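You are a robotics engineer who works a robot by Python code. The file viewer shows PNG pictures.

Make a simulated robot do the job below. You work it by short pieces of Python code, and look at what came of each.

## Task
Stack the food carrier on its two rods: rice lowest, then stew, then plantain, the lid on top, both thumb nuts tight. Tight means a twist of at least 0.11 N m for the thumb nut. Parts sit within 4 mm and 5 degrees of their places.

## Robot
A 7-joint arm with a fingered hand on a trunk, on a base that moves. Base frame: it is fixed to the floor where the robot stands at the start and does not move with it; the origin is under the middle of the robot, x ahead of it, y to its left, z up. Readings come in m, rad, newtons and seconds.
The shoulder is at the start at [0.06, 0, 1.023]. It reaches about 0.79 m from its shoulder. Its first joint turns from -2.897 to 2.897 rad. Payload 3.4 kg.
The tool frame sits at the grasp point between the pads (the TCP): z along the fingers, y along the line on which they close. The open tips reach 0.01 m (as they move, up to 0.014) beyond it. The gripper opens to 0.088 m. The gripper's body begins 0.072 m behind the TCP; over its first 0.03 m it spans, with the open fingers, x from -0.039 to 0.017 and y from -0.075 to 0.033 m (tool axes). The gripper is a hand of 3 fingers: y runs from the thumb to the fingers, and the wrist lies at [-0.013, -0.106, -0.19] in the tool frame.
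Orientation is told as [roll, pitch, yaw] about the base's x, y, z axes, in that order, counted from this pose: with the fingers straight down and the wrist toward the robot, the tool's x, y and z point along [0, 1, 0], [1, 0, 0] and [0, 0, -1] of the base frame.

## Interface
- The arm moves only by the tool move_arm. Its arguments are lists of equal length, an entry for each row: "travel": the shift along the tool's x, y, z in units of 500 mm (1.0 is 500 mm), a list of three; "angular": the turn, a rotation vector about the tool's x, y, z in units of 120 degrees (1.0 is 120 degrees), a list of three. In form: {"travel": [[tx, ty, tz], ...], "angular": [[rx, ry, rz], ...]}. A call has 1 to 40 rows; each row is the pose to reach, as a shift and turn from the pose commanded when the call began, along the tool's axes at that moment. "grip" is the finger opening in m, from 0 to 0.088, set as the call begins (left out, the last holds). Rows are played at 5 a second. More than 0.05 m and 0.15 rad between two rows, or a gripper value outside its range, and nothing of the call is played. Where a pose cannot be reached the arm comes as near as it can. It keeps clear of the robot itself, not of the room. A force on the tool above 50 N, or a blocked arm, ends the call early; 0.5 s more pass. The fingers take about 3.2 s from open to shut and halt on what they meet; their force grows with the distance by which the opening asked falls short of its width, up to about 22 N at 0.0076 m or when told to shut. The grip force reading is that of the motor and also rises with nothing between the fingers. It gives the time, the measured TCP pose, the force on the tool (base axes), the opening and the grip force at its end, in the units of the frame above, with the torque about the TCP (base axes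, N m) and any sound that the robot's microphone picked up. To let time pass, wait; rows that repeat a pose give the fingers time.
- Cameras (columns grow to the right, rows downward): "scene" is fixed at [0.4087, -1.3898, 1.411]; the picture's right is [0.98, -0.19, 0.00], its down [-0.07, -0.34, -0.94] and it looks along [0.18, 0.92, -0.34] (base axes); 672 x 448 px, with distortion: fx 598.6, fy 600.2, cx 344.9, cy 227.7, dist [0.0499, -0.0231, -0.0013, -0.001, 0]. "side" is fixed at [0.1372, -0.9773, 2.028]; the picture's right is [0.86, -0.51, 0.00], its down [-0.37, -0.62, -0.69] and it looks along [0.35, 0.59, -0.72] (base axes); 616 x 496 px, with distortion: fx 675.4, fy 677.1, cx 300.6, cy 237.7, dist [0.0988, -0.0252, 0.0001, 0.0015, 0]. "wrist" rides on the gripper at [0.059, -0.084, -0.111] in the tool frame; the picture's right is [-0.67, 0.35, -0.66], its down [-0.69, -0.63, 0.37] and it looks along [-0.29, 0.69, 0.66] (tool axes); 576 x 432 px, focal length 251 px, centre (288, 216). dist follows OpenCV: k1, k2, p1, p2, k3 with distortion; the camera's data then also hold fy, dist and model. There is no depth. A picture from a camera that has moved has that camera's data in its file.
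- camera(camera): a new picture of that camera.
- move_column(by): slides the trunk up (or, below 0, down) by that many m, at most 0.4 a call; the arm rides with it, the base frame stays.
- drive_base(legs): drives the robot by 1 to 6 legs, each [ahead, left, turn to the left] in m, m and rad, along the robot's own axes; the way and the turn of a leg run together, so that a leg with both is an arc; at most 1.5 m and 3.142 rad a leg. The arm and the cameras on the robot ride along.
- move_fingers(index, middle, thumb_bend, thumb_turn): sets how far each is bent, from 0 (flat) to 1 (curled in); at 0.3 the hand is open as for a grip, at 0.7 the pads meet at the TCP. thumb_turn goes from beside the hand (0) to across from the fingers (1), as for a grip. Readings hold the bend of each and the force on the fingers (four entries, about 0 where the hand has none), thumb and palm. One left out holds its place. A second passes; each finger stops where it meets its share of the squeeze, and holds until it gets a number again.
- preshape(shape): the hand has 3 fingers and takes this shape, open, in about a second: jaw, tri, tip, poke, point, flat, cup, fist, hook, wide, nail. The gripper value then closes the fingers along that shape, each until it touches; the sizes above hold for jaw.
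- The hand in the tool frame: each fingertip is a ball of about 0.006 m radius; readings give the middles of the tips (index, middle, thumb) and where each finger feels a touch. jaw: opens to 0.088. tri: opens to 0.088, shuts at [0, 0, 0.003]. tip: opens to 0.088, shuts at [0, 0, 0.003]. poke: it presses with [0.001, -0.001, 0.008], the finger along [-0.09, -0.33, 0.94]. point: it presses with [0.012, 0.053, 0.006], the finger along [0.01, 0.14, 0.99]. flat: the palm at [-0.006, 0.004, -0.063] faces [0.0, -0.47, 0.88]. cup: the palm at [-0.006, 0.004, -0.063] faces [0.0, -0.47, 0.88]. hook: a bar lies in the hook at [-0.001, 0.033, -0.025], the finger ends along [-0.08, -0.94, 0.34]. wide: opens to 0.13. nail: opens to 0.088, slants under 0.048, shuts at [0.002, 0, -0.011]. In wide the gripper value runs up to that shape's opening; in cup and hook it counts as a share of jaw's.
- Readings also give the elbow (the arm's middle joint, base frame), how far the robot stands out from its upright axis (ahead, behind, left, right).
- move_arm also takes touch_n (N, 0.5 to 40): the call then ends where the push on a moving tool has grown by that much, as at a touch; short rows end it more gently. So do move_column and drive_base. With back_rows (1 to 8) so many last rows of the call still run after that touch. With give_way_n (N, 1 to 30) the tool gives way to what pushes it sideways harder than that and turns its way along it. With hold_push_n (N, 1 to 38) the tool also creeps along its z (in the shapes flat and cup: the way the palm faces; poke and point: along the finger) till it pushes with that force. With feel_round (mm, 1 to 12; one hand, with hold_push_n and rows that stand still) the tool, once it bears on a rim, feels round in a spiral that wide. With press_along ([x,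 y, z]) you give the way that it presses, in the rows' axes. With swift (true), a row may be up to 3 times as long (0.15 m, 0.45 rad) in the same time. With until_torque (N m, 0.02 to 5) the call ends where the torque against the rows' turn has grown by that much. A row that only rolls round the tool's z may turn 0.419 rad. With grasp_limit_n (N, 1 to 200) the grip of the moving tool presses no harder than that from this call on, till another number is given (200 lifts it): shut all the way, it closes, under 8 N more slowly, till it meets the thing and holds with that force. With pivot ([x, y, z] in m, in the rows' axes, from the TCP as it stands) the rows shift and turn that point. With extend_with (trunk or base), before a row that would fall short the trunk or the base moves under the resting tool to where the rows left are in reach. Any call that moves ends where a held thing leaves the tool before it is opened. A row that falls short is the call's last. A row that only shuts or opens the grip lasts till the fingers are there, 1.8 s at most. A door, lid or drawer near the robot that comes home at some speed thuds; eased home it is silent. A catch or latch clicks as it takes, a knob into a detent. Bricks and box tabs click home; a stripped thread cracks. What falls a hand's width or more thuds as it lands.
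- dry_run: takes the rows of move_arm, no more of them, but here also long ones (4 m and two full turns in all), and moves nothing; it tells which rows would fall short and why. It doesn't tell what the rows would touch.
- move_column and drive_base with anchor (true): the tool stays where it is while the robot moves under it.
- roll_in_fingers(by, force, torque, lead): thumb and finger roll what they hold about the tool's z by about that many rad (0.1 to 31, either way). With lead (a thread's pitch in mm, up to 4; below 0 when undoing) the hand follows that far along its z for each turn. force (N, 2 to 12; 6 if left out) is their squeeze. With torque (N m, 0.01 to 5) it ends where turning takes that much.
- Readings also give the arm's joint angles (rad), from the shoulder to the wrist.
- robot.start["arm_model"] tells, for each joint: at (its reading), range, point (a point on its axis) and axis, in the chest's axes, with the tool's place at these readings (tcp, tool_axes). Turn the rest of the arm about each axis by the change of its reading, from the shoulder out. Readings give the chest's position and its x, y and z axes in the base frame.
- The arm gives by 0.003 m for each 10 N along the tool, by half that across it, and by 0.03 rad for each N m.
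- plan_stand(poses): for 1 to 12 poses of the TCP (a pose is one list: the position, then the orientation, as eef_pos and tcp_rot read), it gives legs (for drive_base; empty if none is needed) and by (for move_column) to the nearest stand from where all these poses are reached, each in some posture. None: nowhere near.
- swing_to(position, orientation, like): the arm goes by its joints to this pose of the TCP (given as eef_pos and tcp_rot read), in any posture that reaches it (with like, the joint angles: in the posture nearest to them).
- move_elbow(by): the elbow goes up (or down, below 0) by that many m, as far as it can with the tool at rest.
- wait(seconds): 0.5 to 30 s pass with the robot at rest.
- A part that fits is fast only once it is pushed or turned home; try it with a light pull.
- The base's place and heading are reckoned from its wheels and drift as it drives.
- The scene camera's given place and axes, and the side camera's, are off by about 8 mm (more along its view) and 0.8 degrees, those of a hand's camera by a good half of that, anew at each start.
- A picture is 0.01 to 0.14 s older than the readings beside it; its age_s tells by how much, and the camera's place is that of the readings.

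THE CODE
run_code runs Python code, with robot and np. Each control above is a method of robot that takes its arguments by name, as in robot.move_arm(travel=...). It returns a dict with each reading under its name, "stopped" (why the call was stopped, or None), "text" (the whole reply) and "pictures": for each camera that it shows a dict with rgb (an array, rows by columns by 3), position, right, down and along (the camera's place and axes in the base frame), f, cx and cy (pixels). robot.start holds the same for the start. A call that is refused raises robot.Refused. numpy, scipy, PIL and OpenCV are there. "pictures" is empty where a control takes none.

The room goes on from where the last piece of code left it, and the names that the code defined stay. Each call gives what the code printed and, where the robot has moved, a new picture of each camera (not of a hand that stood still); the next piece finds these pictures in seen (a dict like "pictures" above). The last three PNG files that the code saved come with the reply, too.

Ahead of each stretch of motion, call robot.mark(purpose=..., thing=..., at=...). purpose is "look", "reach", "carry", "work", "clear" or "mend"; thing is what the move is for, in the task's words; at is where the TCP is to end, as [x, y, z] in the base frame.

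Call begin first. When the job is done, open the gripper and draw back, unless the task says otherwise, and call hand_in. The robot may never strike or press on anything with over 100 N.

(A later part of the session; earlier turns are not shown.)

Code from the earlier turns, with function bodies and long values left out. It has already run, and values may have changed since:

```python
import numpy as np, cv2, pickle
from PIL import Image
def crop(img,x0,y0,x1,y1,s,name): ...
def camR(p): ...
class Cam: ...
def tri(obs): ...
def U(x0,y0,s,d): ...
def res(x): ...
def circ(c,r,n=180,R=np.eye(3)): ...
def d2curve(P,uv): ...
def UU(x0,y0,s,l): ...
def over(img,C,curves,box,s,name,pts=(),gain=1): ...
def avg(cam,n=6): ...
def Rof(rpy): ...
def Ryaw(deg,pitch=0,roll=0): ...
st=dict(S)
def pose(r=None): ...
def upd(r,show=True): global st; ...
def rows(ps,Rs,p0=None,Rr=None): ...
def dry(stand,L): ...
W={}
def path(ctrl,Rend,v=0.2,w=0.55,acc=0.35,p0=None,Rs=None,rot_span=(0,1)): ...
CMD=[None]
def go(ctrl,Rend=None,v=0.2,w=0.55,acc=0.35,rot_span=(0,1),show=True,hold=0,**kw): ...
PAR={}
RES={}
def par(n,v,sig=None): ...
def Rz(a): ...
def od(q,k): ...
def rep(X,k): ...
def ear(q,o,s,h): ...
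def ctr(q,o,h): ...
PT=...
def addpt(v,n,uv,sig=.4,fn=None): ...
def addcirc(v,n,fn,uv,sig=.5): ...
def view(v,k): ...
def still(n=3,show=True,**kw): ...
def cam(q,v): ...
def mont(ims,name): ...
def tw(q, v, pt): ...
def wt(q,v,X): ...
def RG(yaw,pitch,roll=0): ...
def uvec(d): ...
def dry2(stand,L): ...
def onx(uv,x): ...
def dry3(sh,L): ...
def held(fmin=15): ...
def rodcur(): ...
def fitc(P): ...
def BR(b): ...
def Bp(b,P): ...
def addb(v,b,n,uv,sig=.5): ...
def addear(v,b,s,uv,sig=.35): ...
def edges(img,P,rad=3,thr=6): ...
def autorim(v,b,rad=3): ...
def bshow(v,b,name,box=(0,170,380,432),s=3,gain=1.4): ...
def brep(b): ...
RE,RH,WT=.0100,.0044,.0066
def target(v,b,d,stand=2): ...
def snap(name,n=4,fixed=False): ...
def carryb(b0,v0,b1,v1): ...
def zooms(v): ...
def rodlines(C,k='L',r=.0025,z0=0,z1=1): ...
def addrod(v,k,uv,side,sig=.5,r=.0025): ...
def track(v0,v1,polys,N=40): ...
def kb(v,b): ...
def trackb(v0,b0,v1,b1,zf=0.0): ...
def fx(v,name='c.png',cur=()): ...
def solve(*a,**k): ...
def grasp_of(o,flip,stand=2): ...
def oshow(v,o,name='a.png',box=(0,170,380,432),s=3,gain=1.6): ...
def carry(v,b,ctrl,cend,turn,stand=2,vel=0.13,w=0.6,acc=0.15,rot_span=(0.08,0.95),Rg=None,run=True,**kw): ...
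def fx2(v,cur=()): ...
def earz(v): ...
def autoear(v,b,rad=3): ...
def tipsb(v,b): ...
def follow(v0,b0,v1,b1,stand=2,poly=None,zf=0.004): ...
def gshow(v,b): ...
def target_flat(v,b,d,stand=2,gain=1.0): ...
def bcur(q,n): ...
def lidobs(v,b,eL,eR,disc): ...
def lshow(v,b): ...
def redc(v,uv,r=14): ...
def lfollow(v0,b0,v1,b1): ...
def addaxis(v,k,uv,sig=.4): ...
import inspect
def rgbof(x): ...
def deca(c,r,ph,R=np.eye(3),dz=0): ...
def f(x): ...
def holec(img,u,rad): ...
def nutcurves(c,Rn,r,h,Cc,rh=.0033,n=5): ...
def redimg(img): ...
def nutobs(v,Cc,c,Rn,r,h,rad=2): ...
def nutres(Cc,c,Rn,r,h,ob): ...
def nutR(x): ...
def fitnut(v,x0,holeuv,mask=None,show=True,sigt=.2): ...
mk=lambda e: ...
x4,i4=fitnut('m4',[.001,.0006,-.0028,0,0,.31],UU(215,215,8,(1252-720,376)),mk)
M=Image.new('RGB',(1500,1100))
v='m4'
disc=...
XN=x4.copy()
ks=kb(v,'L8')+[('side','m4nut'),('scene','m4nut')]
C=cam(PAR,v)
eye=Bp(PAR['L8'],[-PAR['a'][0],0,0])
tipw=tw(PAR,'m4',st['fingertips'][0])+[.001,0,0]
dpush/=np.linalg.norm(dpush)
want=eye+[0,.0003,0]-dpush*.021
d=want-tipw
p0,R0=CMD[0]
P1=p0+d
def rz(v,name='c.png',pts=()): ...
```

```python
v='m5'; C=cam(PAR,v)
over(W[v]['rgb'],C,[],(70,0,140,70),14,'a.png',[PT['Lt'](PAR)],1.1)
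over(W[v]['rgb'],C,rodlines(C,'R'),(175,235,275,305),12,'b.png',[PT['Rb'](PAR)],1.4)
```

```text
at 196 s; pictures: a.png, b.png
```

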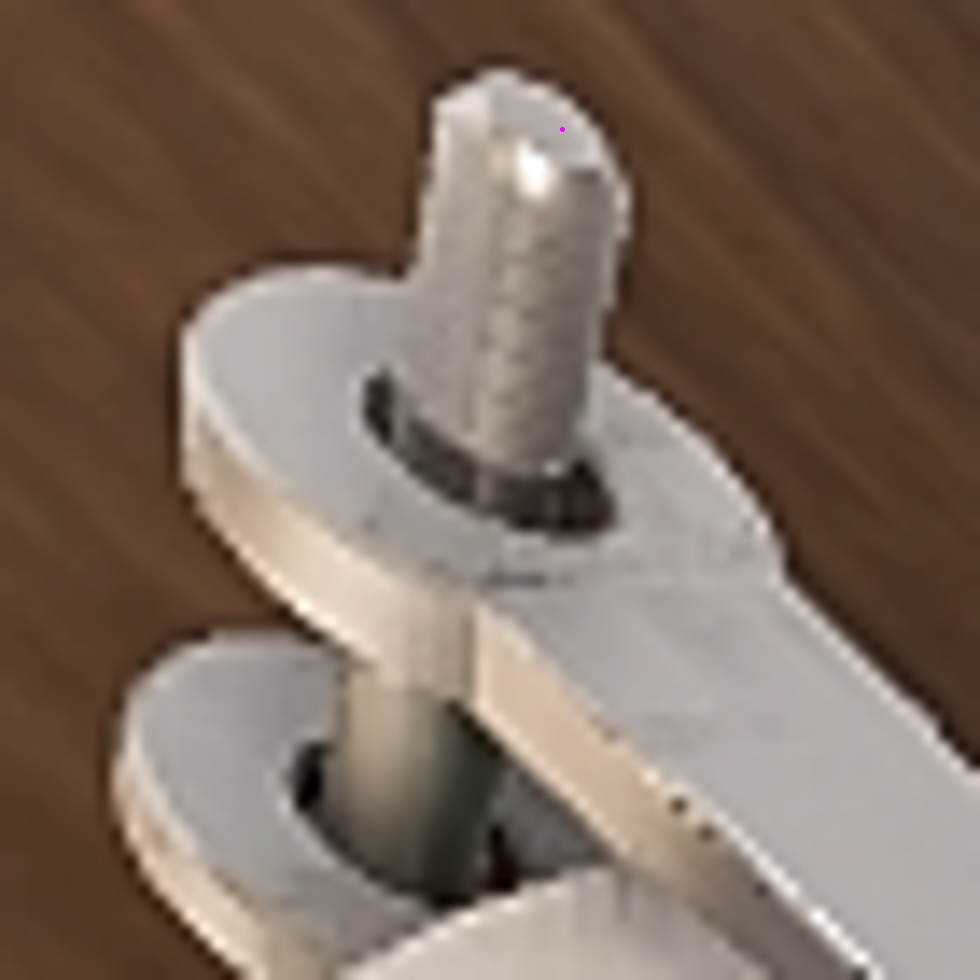

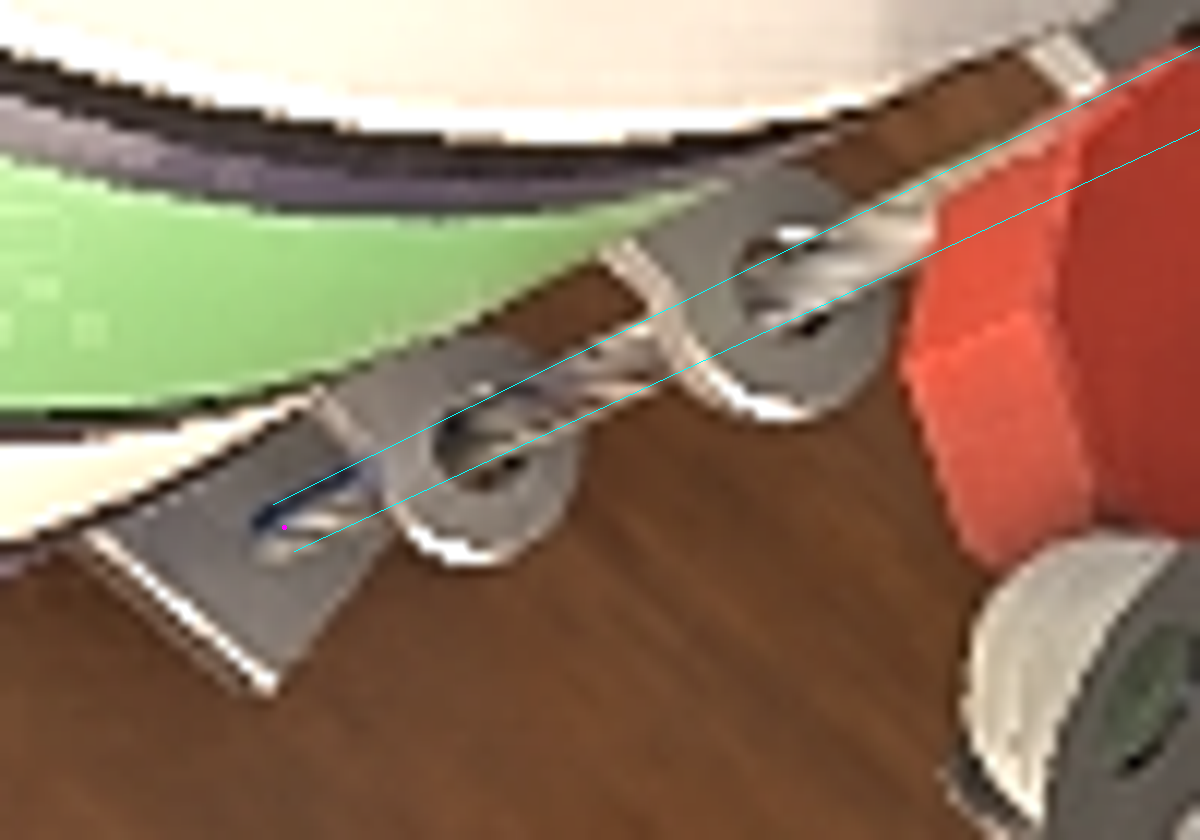

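```python
v='m5'
track('m4','m5',[[(10,10),(70,10),(55,110),(45,200),(10,200)],[(150,310),(240,300),(260,345),(340,350),(350,420),(260,410)]])
addpt(v,'Lt',UU(70,0,14,(545,125)),.5); addpt(v,'Rb',UU(175,235,12,(278,538)),.6)
addaxis(v,'L',UU(70,0,14,[(517,250),(495,400),(415,760)]),.5); addaxis(v,'R',UU(175,235,12,[(590,373),(880,238)]),.5)
addrod('m4','R',UU(140,255,11,[(740,463),(990,378)]),1 if abs(RES['m4','Lt'][1](PAR,cam(PAR,'m4'))[0])<99 else 1); 
if np.abs(RES['m4','rodR1'][1](PAR,cam(PAR,'m4'))).max()>5:
    del RES['m4','rodR1']; addrod('m4','R',UU(140,255,11,[(740,463),(990,378)]),-1)
addpt(v,'L8eL',UU(70,0,14,(491,450)),.4,fn=lambda q:Bp(q['L8'],[q['a'][0],0,0]))
addb(v,'L8','earL',UU(70,0,14,[(400,275),(310,263),(225,290),(183,350),(215,440),(300,520),(400,575),(620,372),(710,440),(770,520)]),.7)
ks=lambda:list(dict.fromkeys(kb('m4','L8')+kb('m5','L8')+[('side','m4nut'),('scene','m4nut')]))
solve(['e_m4','e_m5','L8'],ks(),show=False)
for vv in('m5',):
    C=cam(PAR,vv); P=C.proj(Bp(PAR['L8'],bcur(PAR,'disc'))); E=edges(W[vv]['rgb'],P,2.5,25)
    ok=~np.isnan(E[:,0])&(((P[:,0]<100)&(P[:,1]>80))|((P[:,1]>200)&(P[:,0]<275))|((P[:,0]>295)&(P[:,1]>165)&(P[:,1]<200)))
    addb(vv,'L8','disc',E[ok][::3],.7)
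solve(['e_m4','e_m5','L8','Rl','hd'],ks()); print(PAR['e_m4'],PAR['e_m5']); brep('L8')
for k in ks():
    r_=np.ravel(RES[k][1](PAR,cam(PAR,k[0]))); print(k,r_.round(1) if len(r_)<9 else (r_.mean().round(2),r_.std().round(2)))
eye=Bp(PAR['L8'],[-PAR['a'][0],0,0]); tipw=tw(PAR,'m5',st['fingertips'][0]); print('eye',eye,'tip',tipw,eye-tipw)
nw=tw(PAR,'m5',x4[:3]); print('nut',nw,np.linalg.norm((nw-PAR['L8'][:3])[:2])-.069-.0135)
print([ (cam(PAR,nm).proj(nw)-o)*14 for nm,o in(('scene',(285,157)),('side',(235-54,172)))])
```

```text
tracked 14 [ 0.5534 -0.0477] [0.3091 0.3926]
cost 32.7 n 140  ["('m4', 'L8disc')"]
cost 35.8 n 160  ["('m4', 'L8disc')", "('side', 'm4nut')"]
L8 [ 0.6136  0.0928  1.0151 -0.0482  0.1179  1.5835] +- [0.0002 0.0002 0.0003 0.0051 0.0033 0.0024]
Rl [0.0692] +- [0.0002]
hd [0.0064] +- [0.0003]
[0.0004 0.     0.0006 0.0006 0.0008 0.0003] [ 0.0003 -0.0001  0.0003  0.0004  0.0008  0.0002]
tilt/yaw deg [-2.7629  6.7551 90.7296] rod yaw 92.76979017574713 
 L ear-tip mm [  0.4943  -0.1201 -14.6322] R [-5.9188  0.8484  4.9454]
('m4', 'trkl7') (np.float64(0.01), np.float64(0.51))
('m4', 'Lt') [-0.2  0.8]
('m4', 'rodL0') [0.3 1. ]
('m4', 'L8eR') [-0.2 -0.1]
('m4', 'L8disc') (np.float64(-0.02), np.float64(1.29))
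('m4', 'L8holeL') [ 0.3  0.1 -0.2  0.4 -0.1  0.  -0.2]
('m4', 'L8earL') [-0.4  0.4 -0.2 -0.8  0.2]
('side', 'L8eR') [1.6 1.4]
('m4', 'rodR1') [-0.5 -1. ]
('m5', 'L8eL') [0.2 1. ]
('m5', 'L8earL') (np.float64(-0.21), np.float64(0.45))
('m5', 'L8disc') (np.float64(0.01), np.float64(0.47))
('m5', 'trkm4') (np.float64(-0.03), np.float64(0.69))
('m5', 'Lt') [-0.1  0.5]
('m5', 'Rb') [-0.1 -0.9]
('m5', 'rodL0') [ 0.4 -0.8  0.3]
('m5', 'rodR0') [1.2 0.5]
('side', 'm4nut') [-2.5 -0.4]
('scene', 'm4nut') [-2.1  0.5]
eye [0.6144 0.0101 1.0249] tip [0.5924 0.0161 1.0236] [ 0.022  -0.006   0.0014]
nut [0.5753 0.0155 1.0292] 0.003733550224080921
[array([239.9188, 294.6591]), array([921.25  , 317.1578])]
at 196 s; pictures: none, as the robot has not moved
```

```python
p0,R0=CMD[0]
P2=p0+[.0125,-.0039,0]
robot.mark(purpose='mend',thing='lid',at=P2.tolist())
r=go([p0+[.003,-.0023,0],P2],R0,v=.009,touch_n=3)
snap('m6',fixed=True); view('m6',3)
rz('m6')
over(W['m6']['rgb'],cam(PAR,'m6'),[],(200,190,330,310),9,'a.png',[PT['Rt'](PAR)],1.2)
```

```text
{'stopped': None, 'clock': 198.5, 'eef_pos': [0.5913, 0.008, 1.0268], 'tcp_rot': [0.001, 0.002, 0.088], 'ft_force': [0.1, 0.7, -0.9], 'wrist_torque': [-0.01, 0.0, -0.03], 'gripper_width': 0.0217, 'gripper_force': 7.3, 'finger forces': [6.3, 0.0, 0.0, 0.0, 6.4, 0.0], 'fingertips': [[0.0016, 0.0171, 0.0027], [-0.0067, -0.0018, -0.0489], [0.0013, -0.0163, 0.0018]]}
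  extra {'touch': [[0.0016, 0.0143, 0.0033], None, [0.0031, -0.0117, 0.0027]], "joints allow a turn about the tool's z of": [0.0, -3.665]}
at 199 s; pictures: scene, wrist, side, c.png, a.png
```

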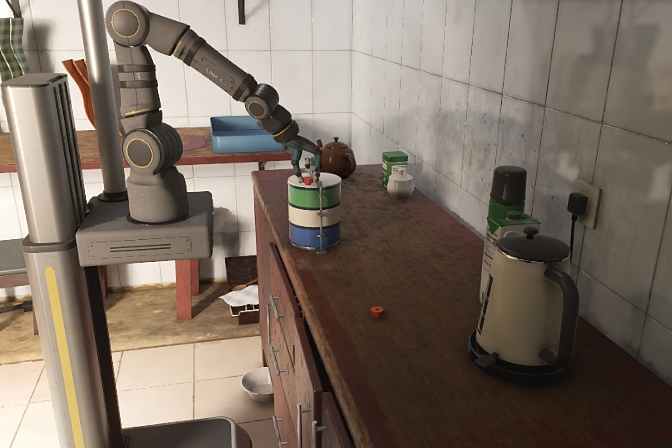

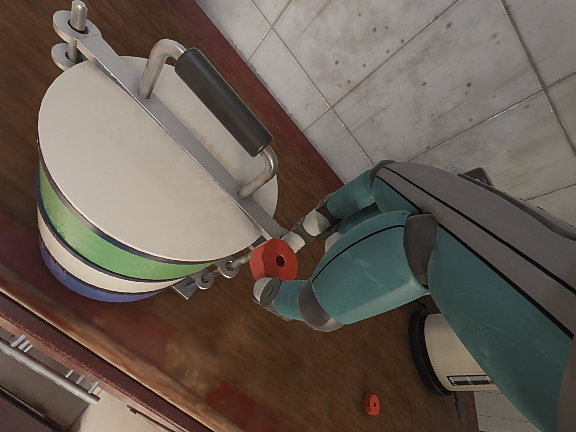

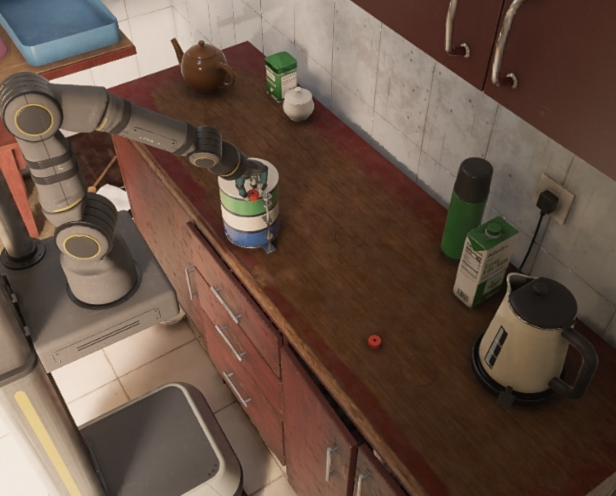

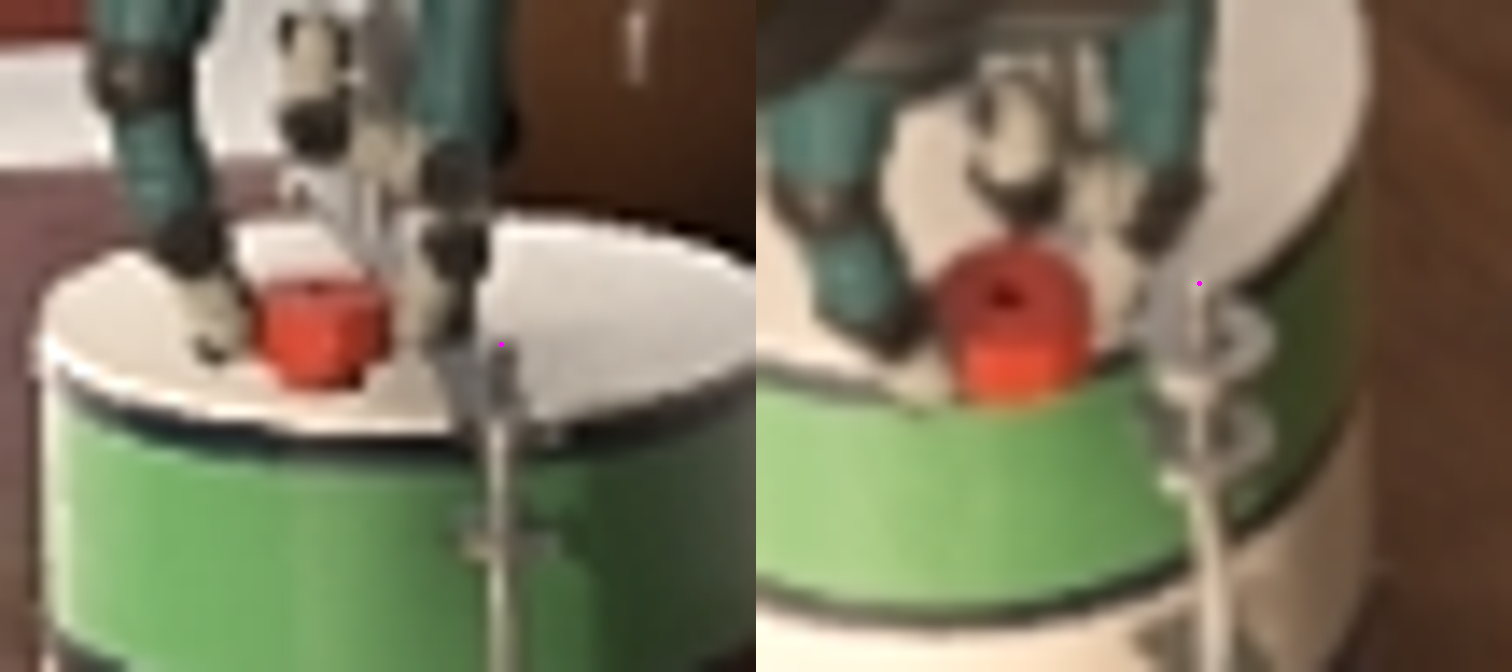

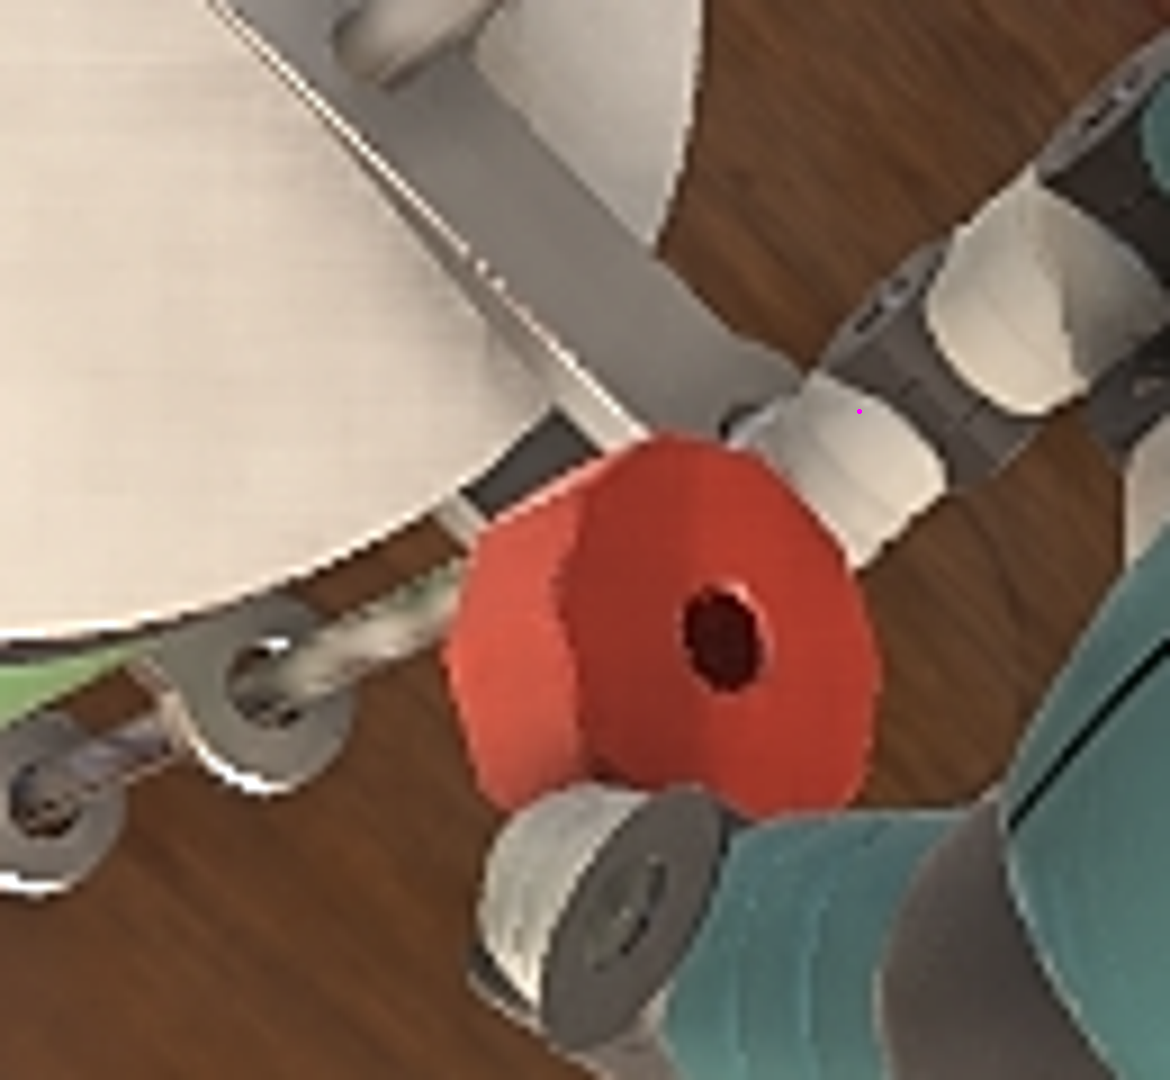

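```python
def cmpv(vs,name='a.png',s=8):
    M=Image.new('RGB',(70*s*len(vs),130*s))
    for i,v in enumerate(vs):
        M.paste(over(W[v]['scene']['rgb'],cam(PAR,'scene'),[],(280,155,350,205),s,None,[PT['Rt'](PAR)],1.2),(70*s*i,0))
        M.paste(over(W[v]['side']['rgb'],cam(PAR,'side'),[],(214,140,284,220),s,None,[PT['Rt'](PAR)],1.2),(70*s*i,50*s))
    M.save(name)
cmpv(['l7','m6'],s=10)
x6,i6=fitnut('m6',x4,UU(200,190,9,(727,636)),mk); i6.save('b.png')
v='m6'; C=cam(PAR,v)
over(W[v]['rgb'],C,[Bp(PAR['L7'],bcur(PAR,n)) for n in('disc','holeL','holeR','earR','earL')],(20,0,330,310),4,'c.png',[PT[k](PAR) for k in('Lt','Rt','Rb')],1.1)
```

```text
m6 top [ 0.0031  0.0002 -0.0027] ang [ 2.2  0.4 16.9] bottom [0.0037 0.0001 0.0133] rms 0.31 sd [0.0002 0.0004 0.0005 0.0154 0.0133 0.0176]
at 199 s; pictures: a.png, b.png, c.png
```

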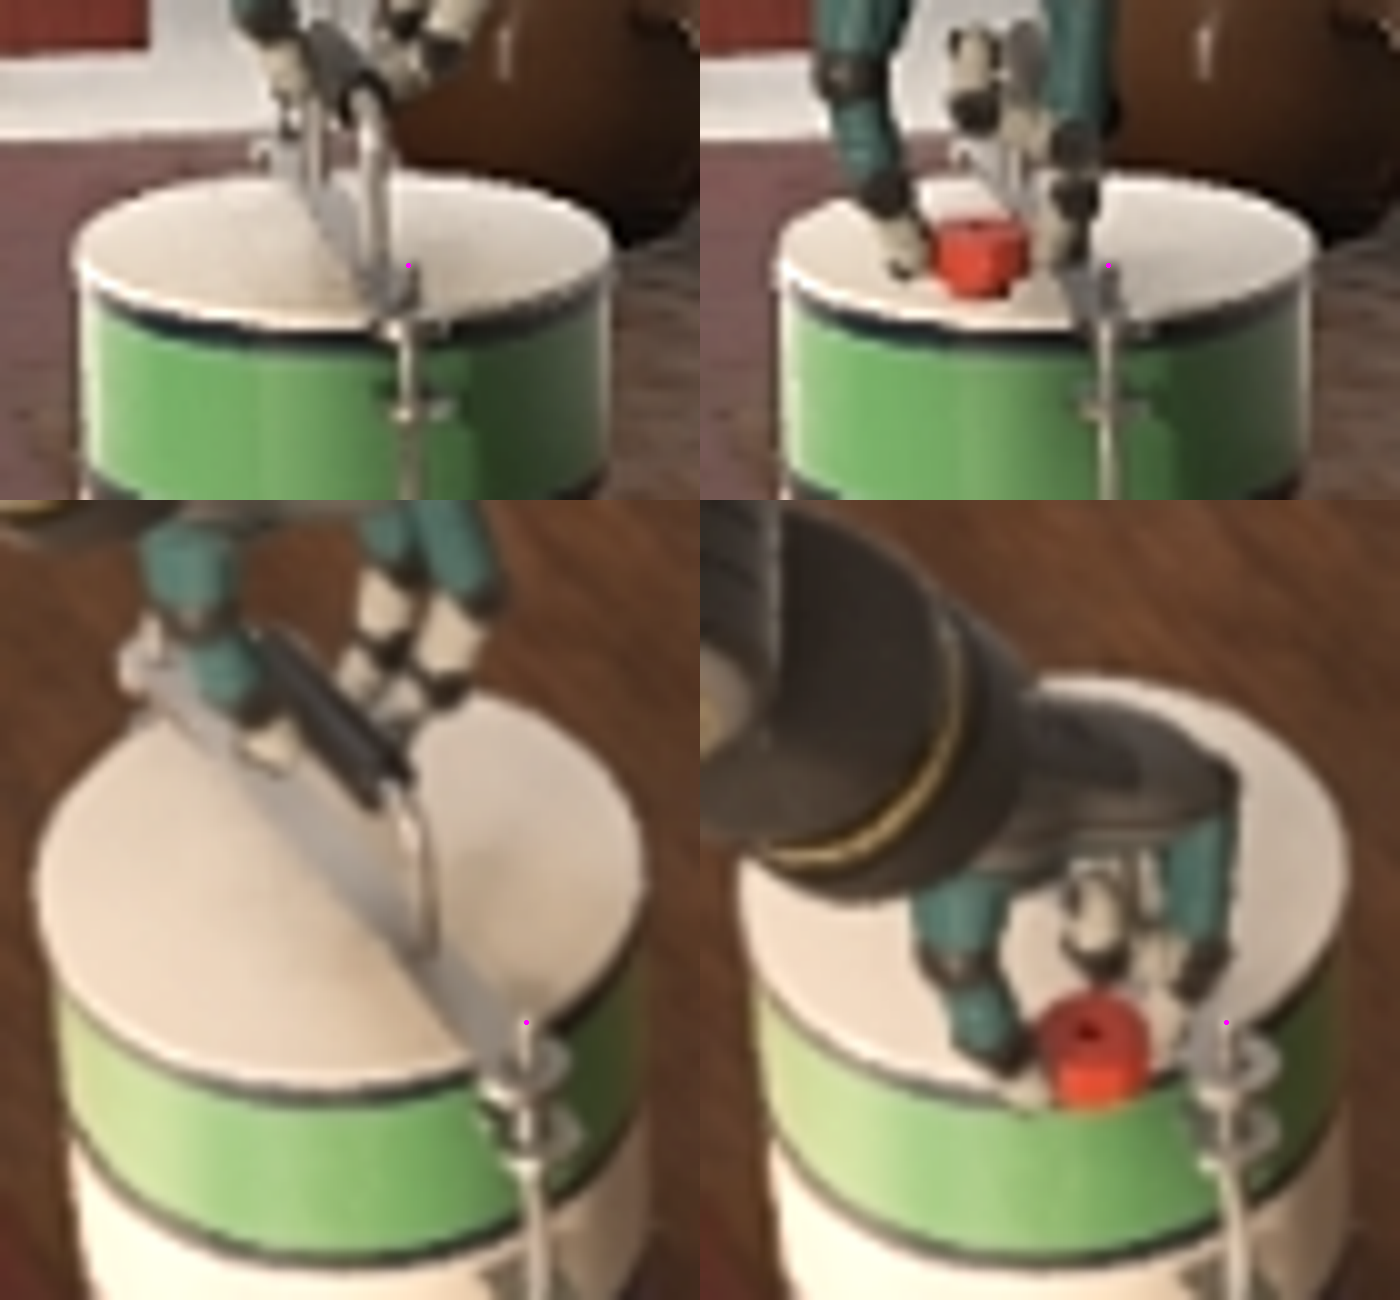

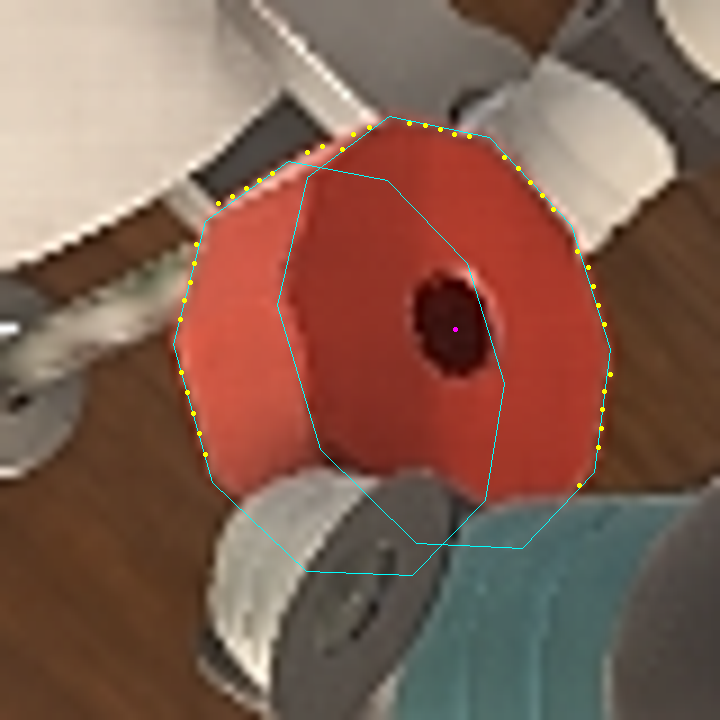

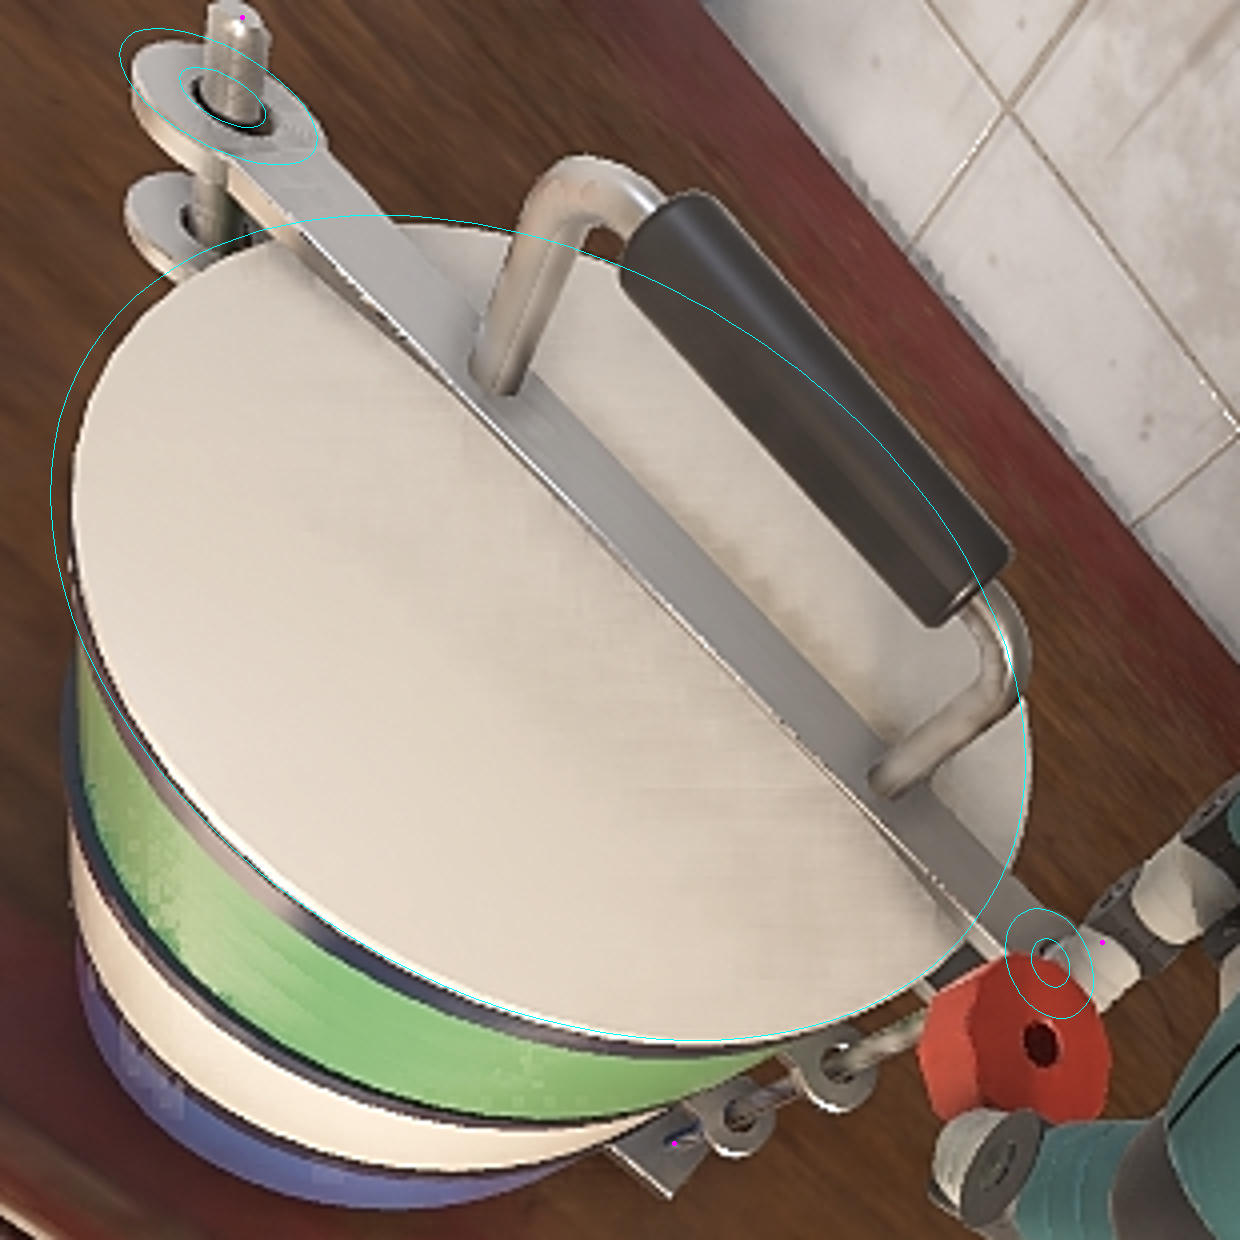

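```python
p0,R0=CMD[0]
Hv=np.array([.6209,.0056,1.0385])
robot.mark(purpose='carry',thing='thumb nut',at=(Hv-[0,0,.007]).tolist())
r=go([p0+[0,0,.017],Hv+[0,0,.007],Hv],R0,v=.04)
snap('m7',6,fixed=True); view('m7',3)
def rz2(v,k='Rt',name='c.png',pts=(),dz=.008):
    ims=[]
    for nm in('scene','side'):
        Cf=cam(PAR,nm); u=Cf.proj(PT[k](PAR)+[0,0,dz]); x0,y0=int(u[0])-15,int(u[1])-16; print(nm,x0,y0)
        ims.append(over(W[v][nm]['rgb'],Cf,[],(x0,y0,x0+30,y0+36),24,None,[PT[k](PAR)+[0,0,z] for z in(-.04,-.02,0,.02,.04)]+list(pts),1.2))
    mont(ims,name)
rz2('m7')
C=cam(PAR,'m7')
over(W['m7']['rgb'],C,rodlines(C,'R',z0=-.1),(150,225,320,335),9,'a.png',[PT['Rt'](PAR),PT['Rb'](PAR)],1.2)
over(W['m7']['rgb'],C,[],(0,0,70,70),12,'b.png',[PT['Lt'](PAR)],1.1)
```

```text
{'stopped': None, 'clock': 200.5, 'eef_pos': [0.6217, 0.0071, 1.0389], 'tcp_rot': [0.002, 0.002, 0.086], 'ft_force': [0.5, 0.2, -0.2], 'wrist_torque': [0.04, 0.0, 0.0], 'gripper_width': 0.0215, 'gripper_force': 7.0, 'finger forces': [5.8, 0.0, 0.0, 0.0, 5.7, 0.0], 'fingertips': [[0.0016, 0.0171, 0.0027], [-0.0067, -0.0018, -0.0489], [0.0004, -0.0171, 0.0027]]}
  extra {'touch': [[0.002, 0.0135, 0.0029], None, [0.0023, -0.0118, 0.0027]], "joints allow a turn about the tool's z of": [0.0, -3.491]}
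scene 305 162
side 251 173
at 200 s; pictures: scene, wrist, side, c.png, a.png, b.png
```

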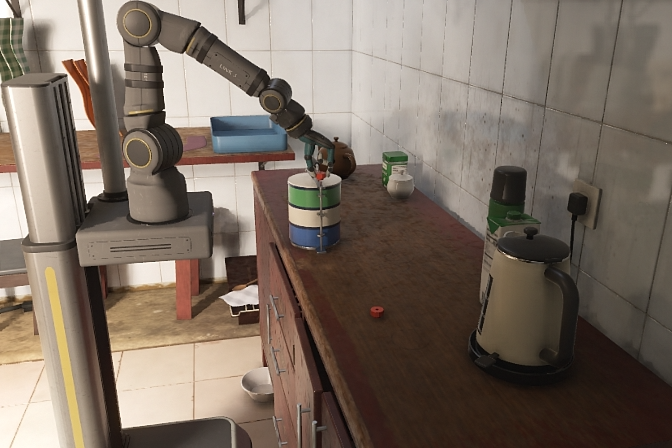

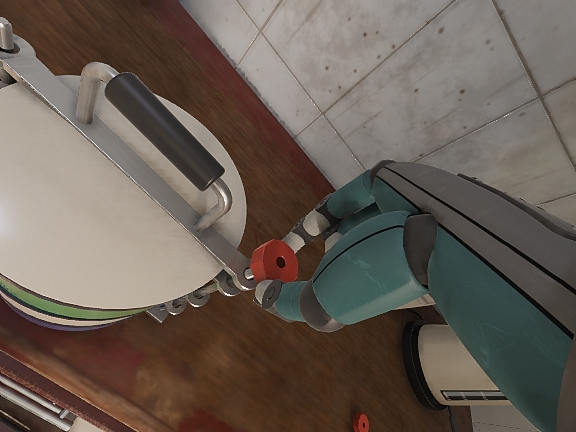

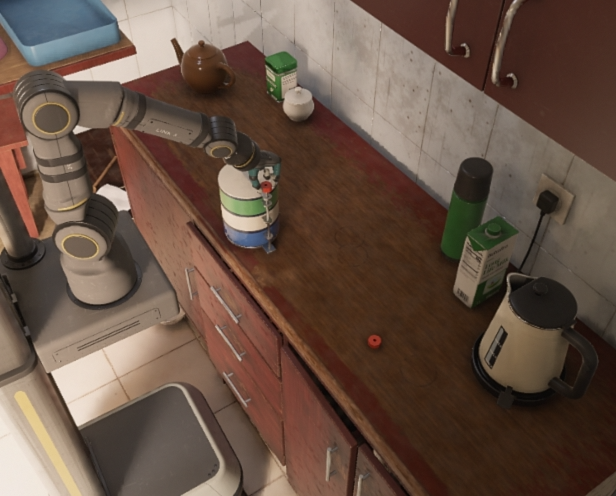

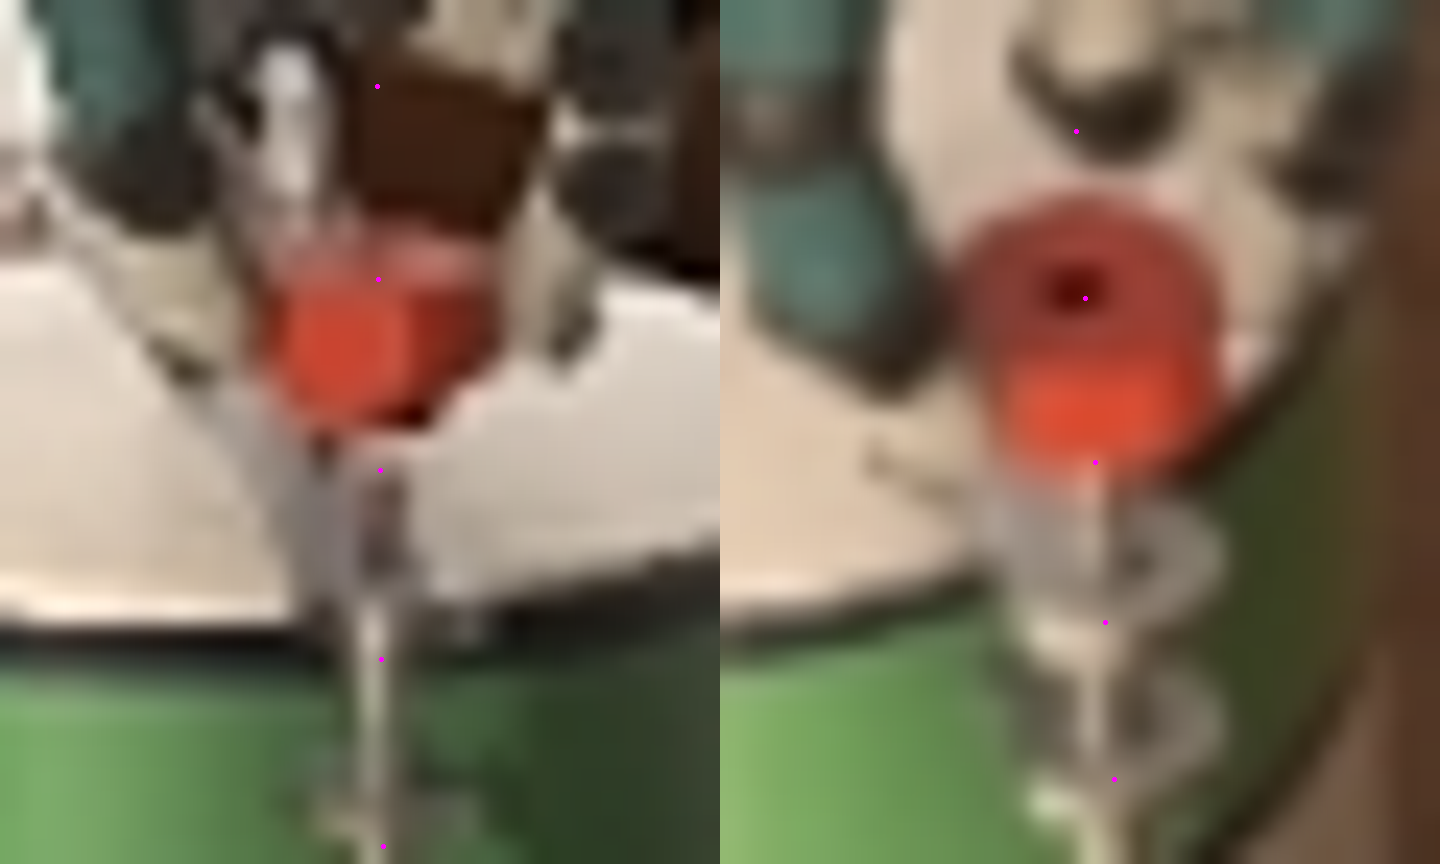

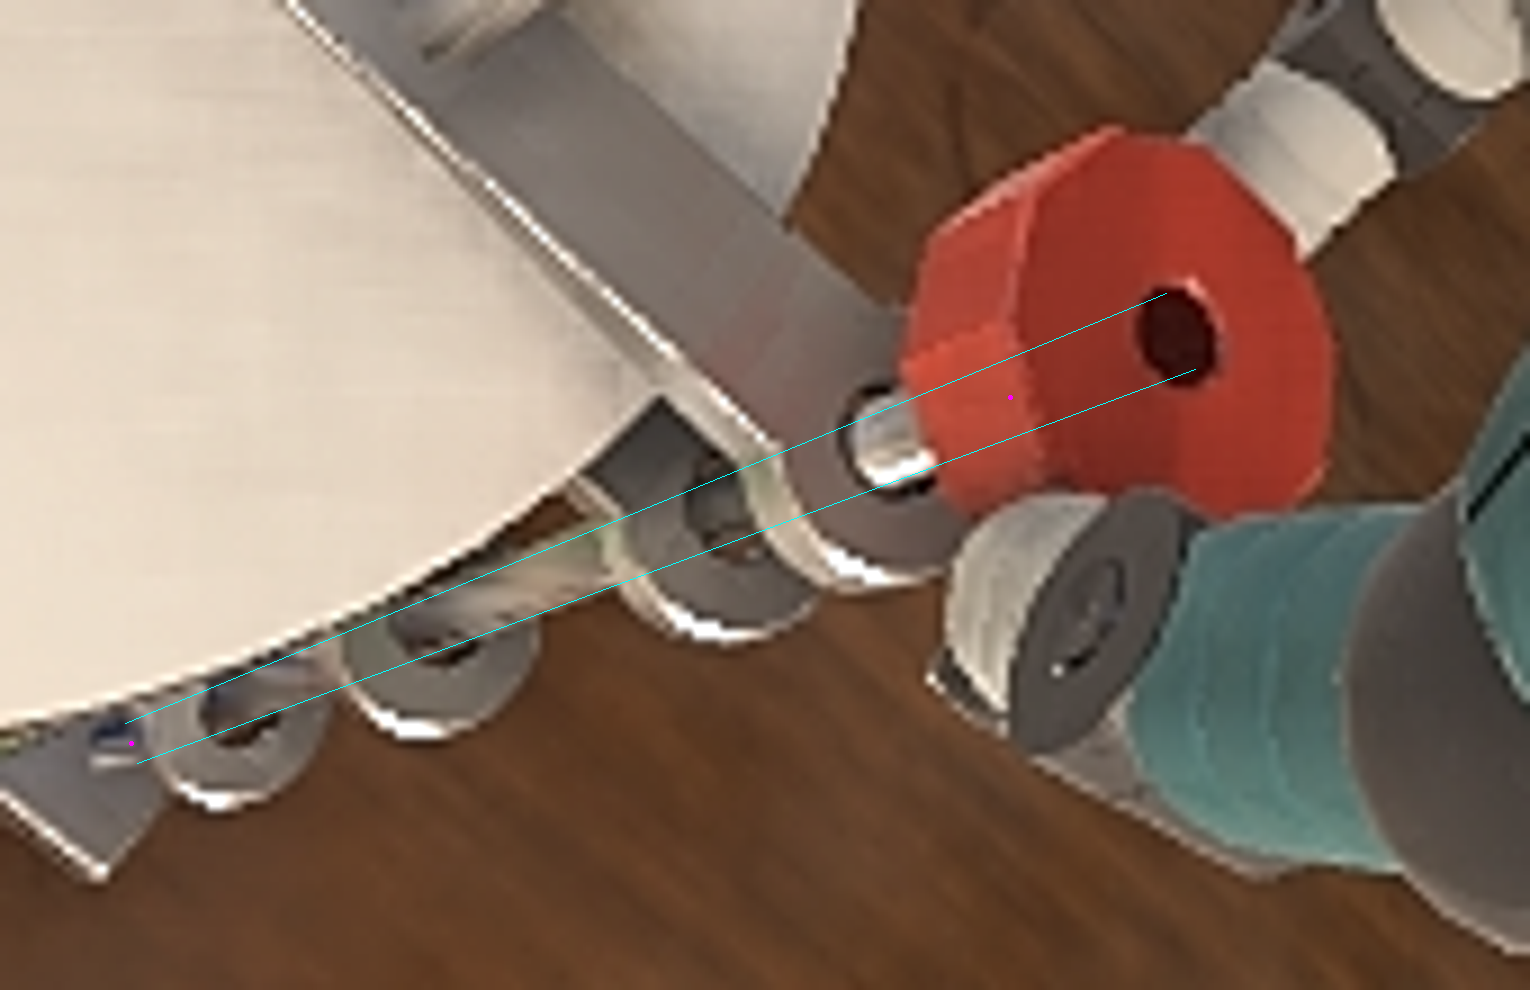

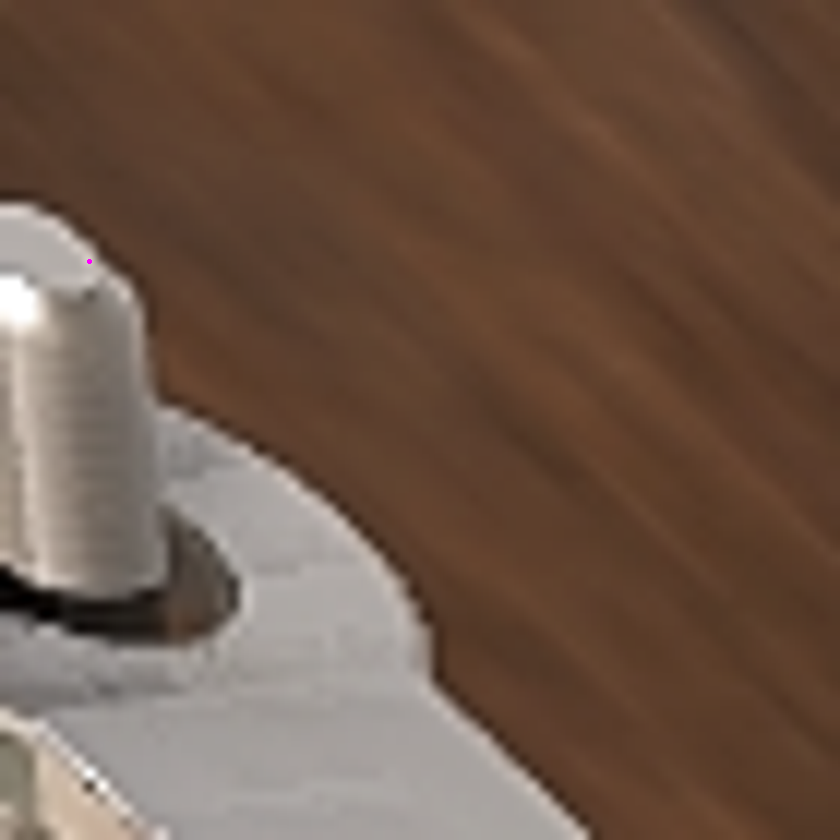

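```python
p0,R0=CMD[0]
robot.mark(purpose='carry',thing='thumb nut',at=(p0-[0,0,.009]).tolist())
r=go([p0-[0,0,.017]],R0,v=.007,touch_n=2.5,show='all')
snap('m8',6,fixed=True); view('m8',3)
rz2('m8')
C=cam(PAR,'m8')
over(W['m8']['rgb'],C,rodlines(C,'R',z0=-.1),(150,225,320,335),9,'a.png',[PT['Rt'](PAR),PT['Rb'](PAR)],1.2)
```

```text
clock: 203.8
eef_pos: [0.6217, 0.004, 1.024]
tcp_rot: [0.002, 0.0, 0.088]
ft_force: [-0.5, 1.5, -0.2]
wrist_torque: [0.0, 0.01, -0.03]
gripper_width: 0.022
gripper_force: 9.1
shape: tip
bend: [0.61, 1.0, 0.61, 1.0]
finger forces: [7.7, 0.0, 0.0, 0.0, 8.6, 0.0]
fingertips: [[-0.0004, 0.0163, 0.0032], [-0.0067, -0.0018, -0.0489], [0.0, -0.0154, 0.0023]]
touch: [[0.0017, 0.0134, 0.0034], -, [0.0021, -0.012, 0.0022]]
joint angles: [0.511, -0.093, 0.419, 2.313, 0.483, 0.309, -0.585]
elbow: [0.2547, 0.0117, 1.3774]
joints allow a turn about the tool's z of: [0.0, 0.0]
trunk travel left (down, up): [-0.588, 0.002]
robot x, y, heading: [0.1803, 0.0058, -0.005]
stands out: [0.48, 0.26, 0.271, 0.271]
chest position: [0.1796, 0.0053, 1.1154]
chest axes: [[1.0, 0.0004, 0.0006], [-0.0004, 1.0, -0.0008], [-0.0006, 0.0008, 1.0]]
stopped in row 14: the force on the tool changed by as much as was asked; the commanded pose now lies on the row's line, as far along as the tool got
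scene 305 162
side 251 173
at 204 s; pictures: scene, wrist, side, c.png, a.png
```

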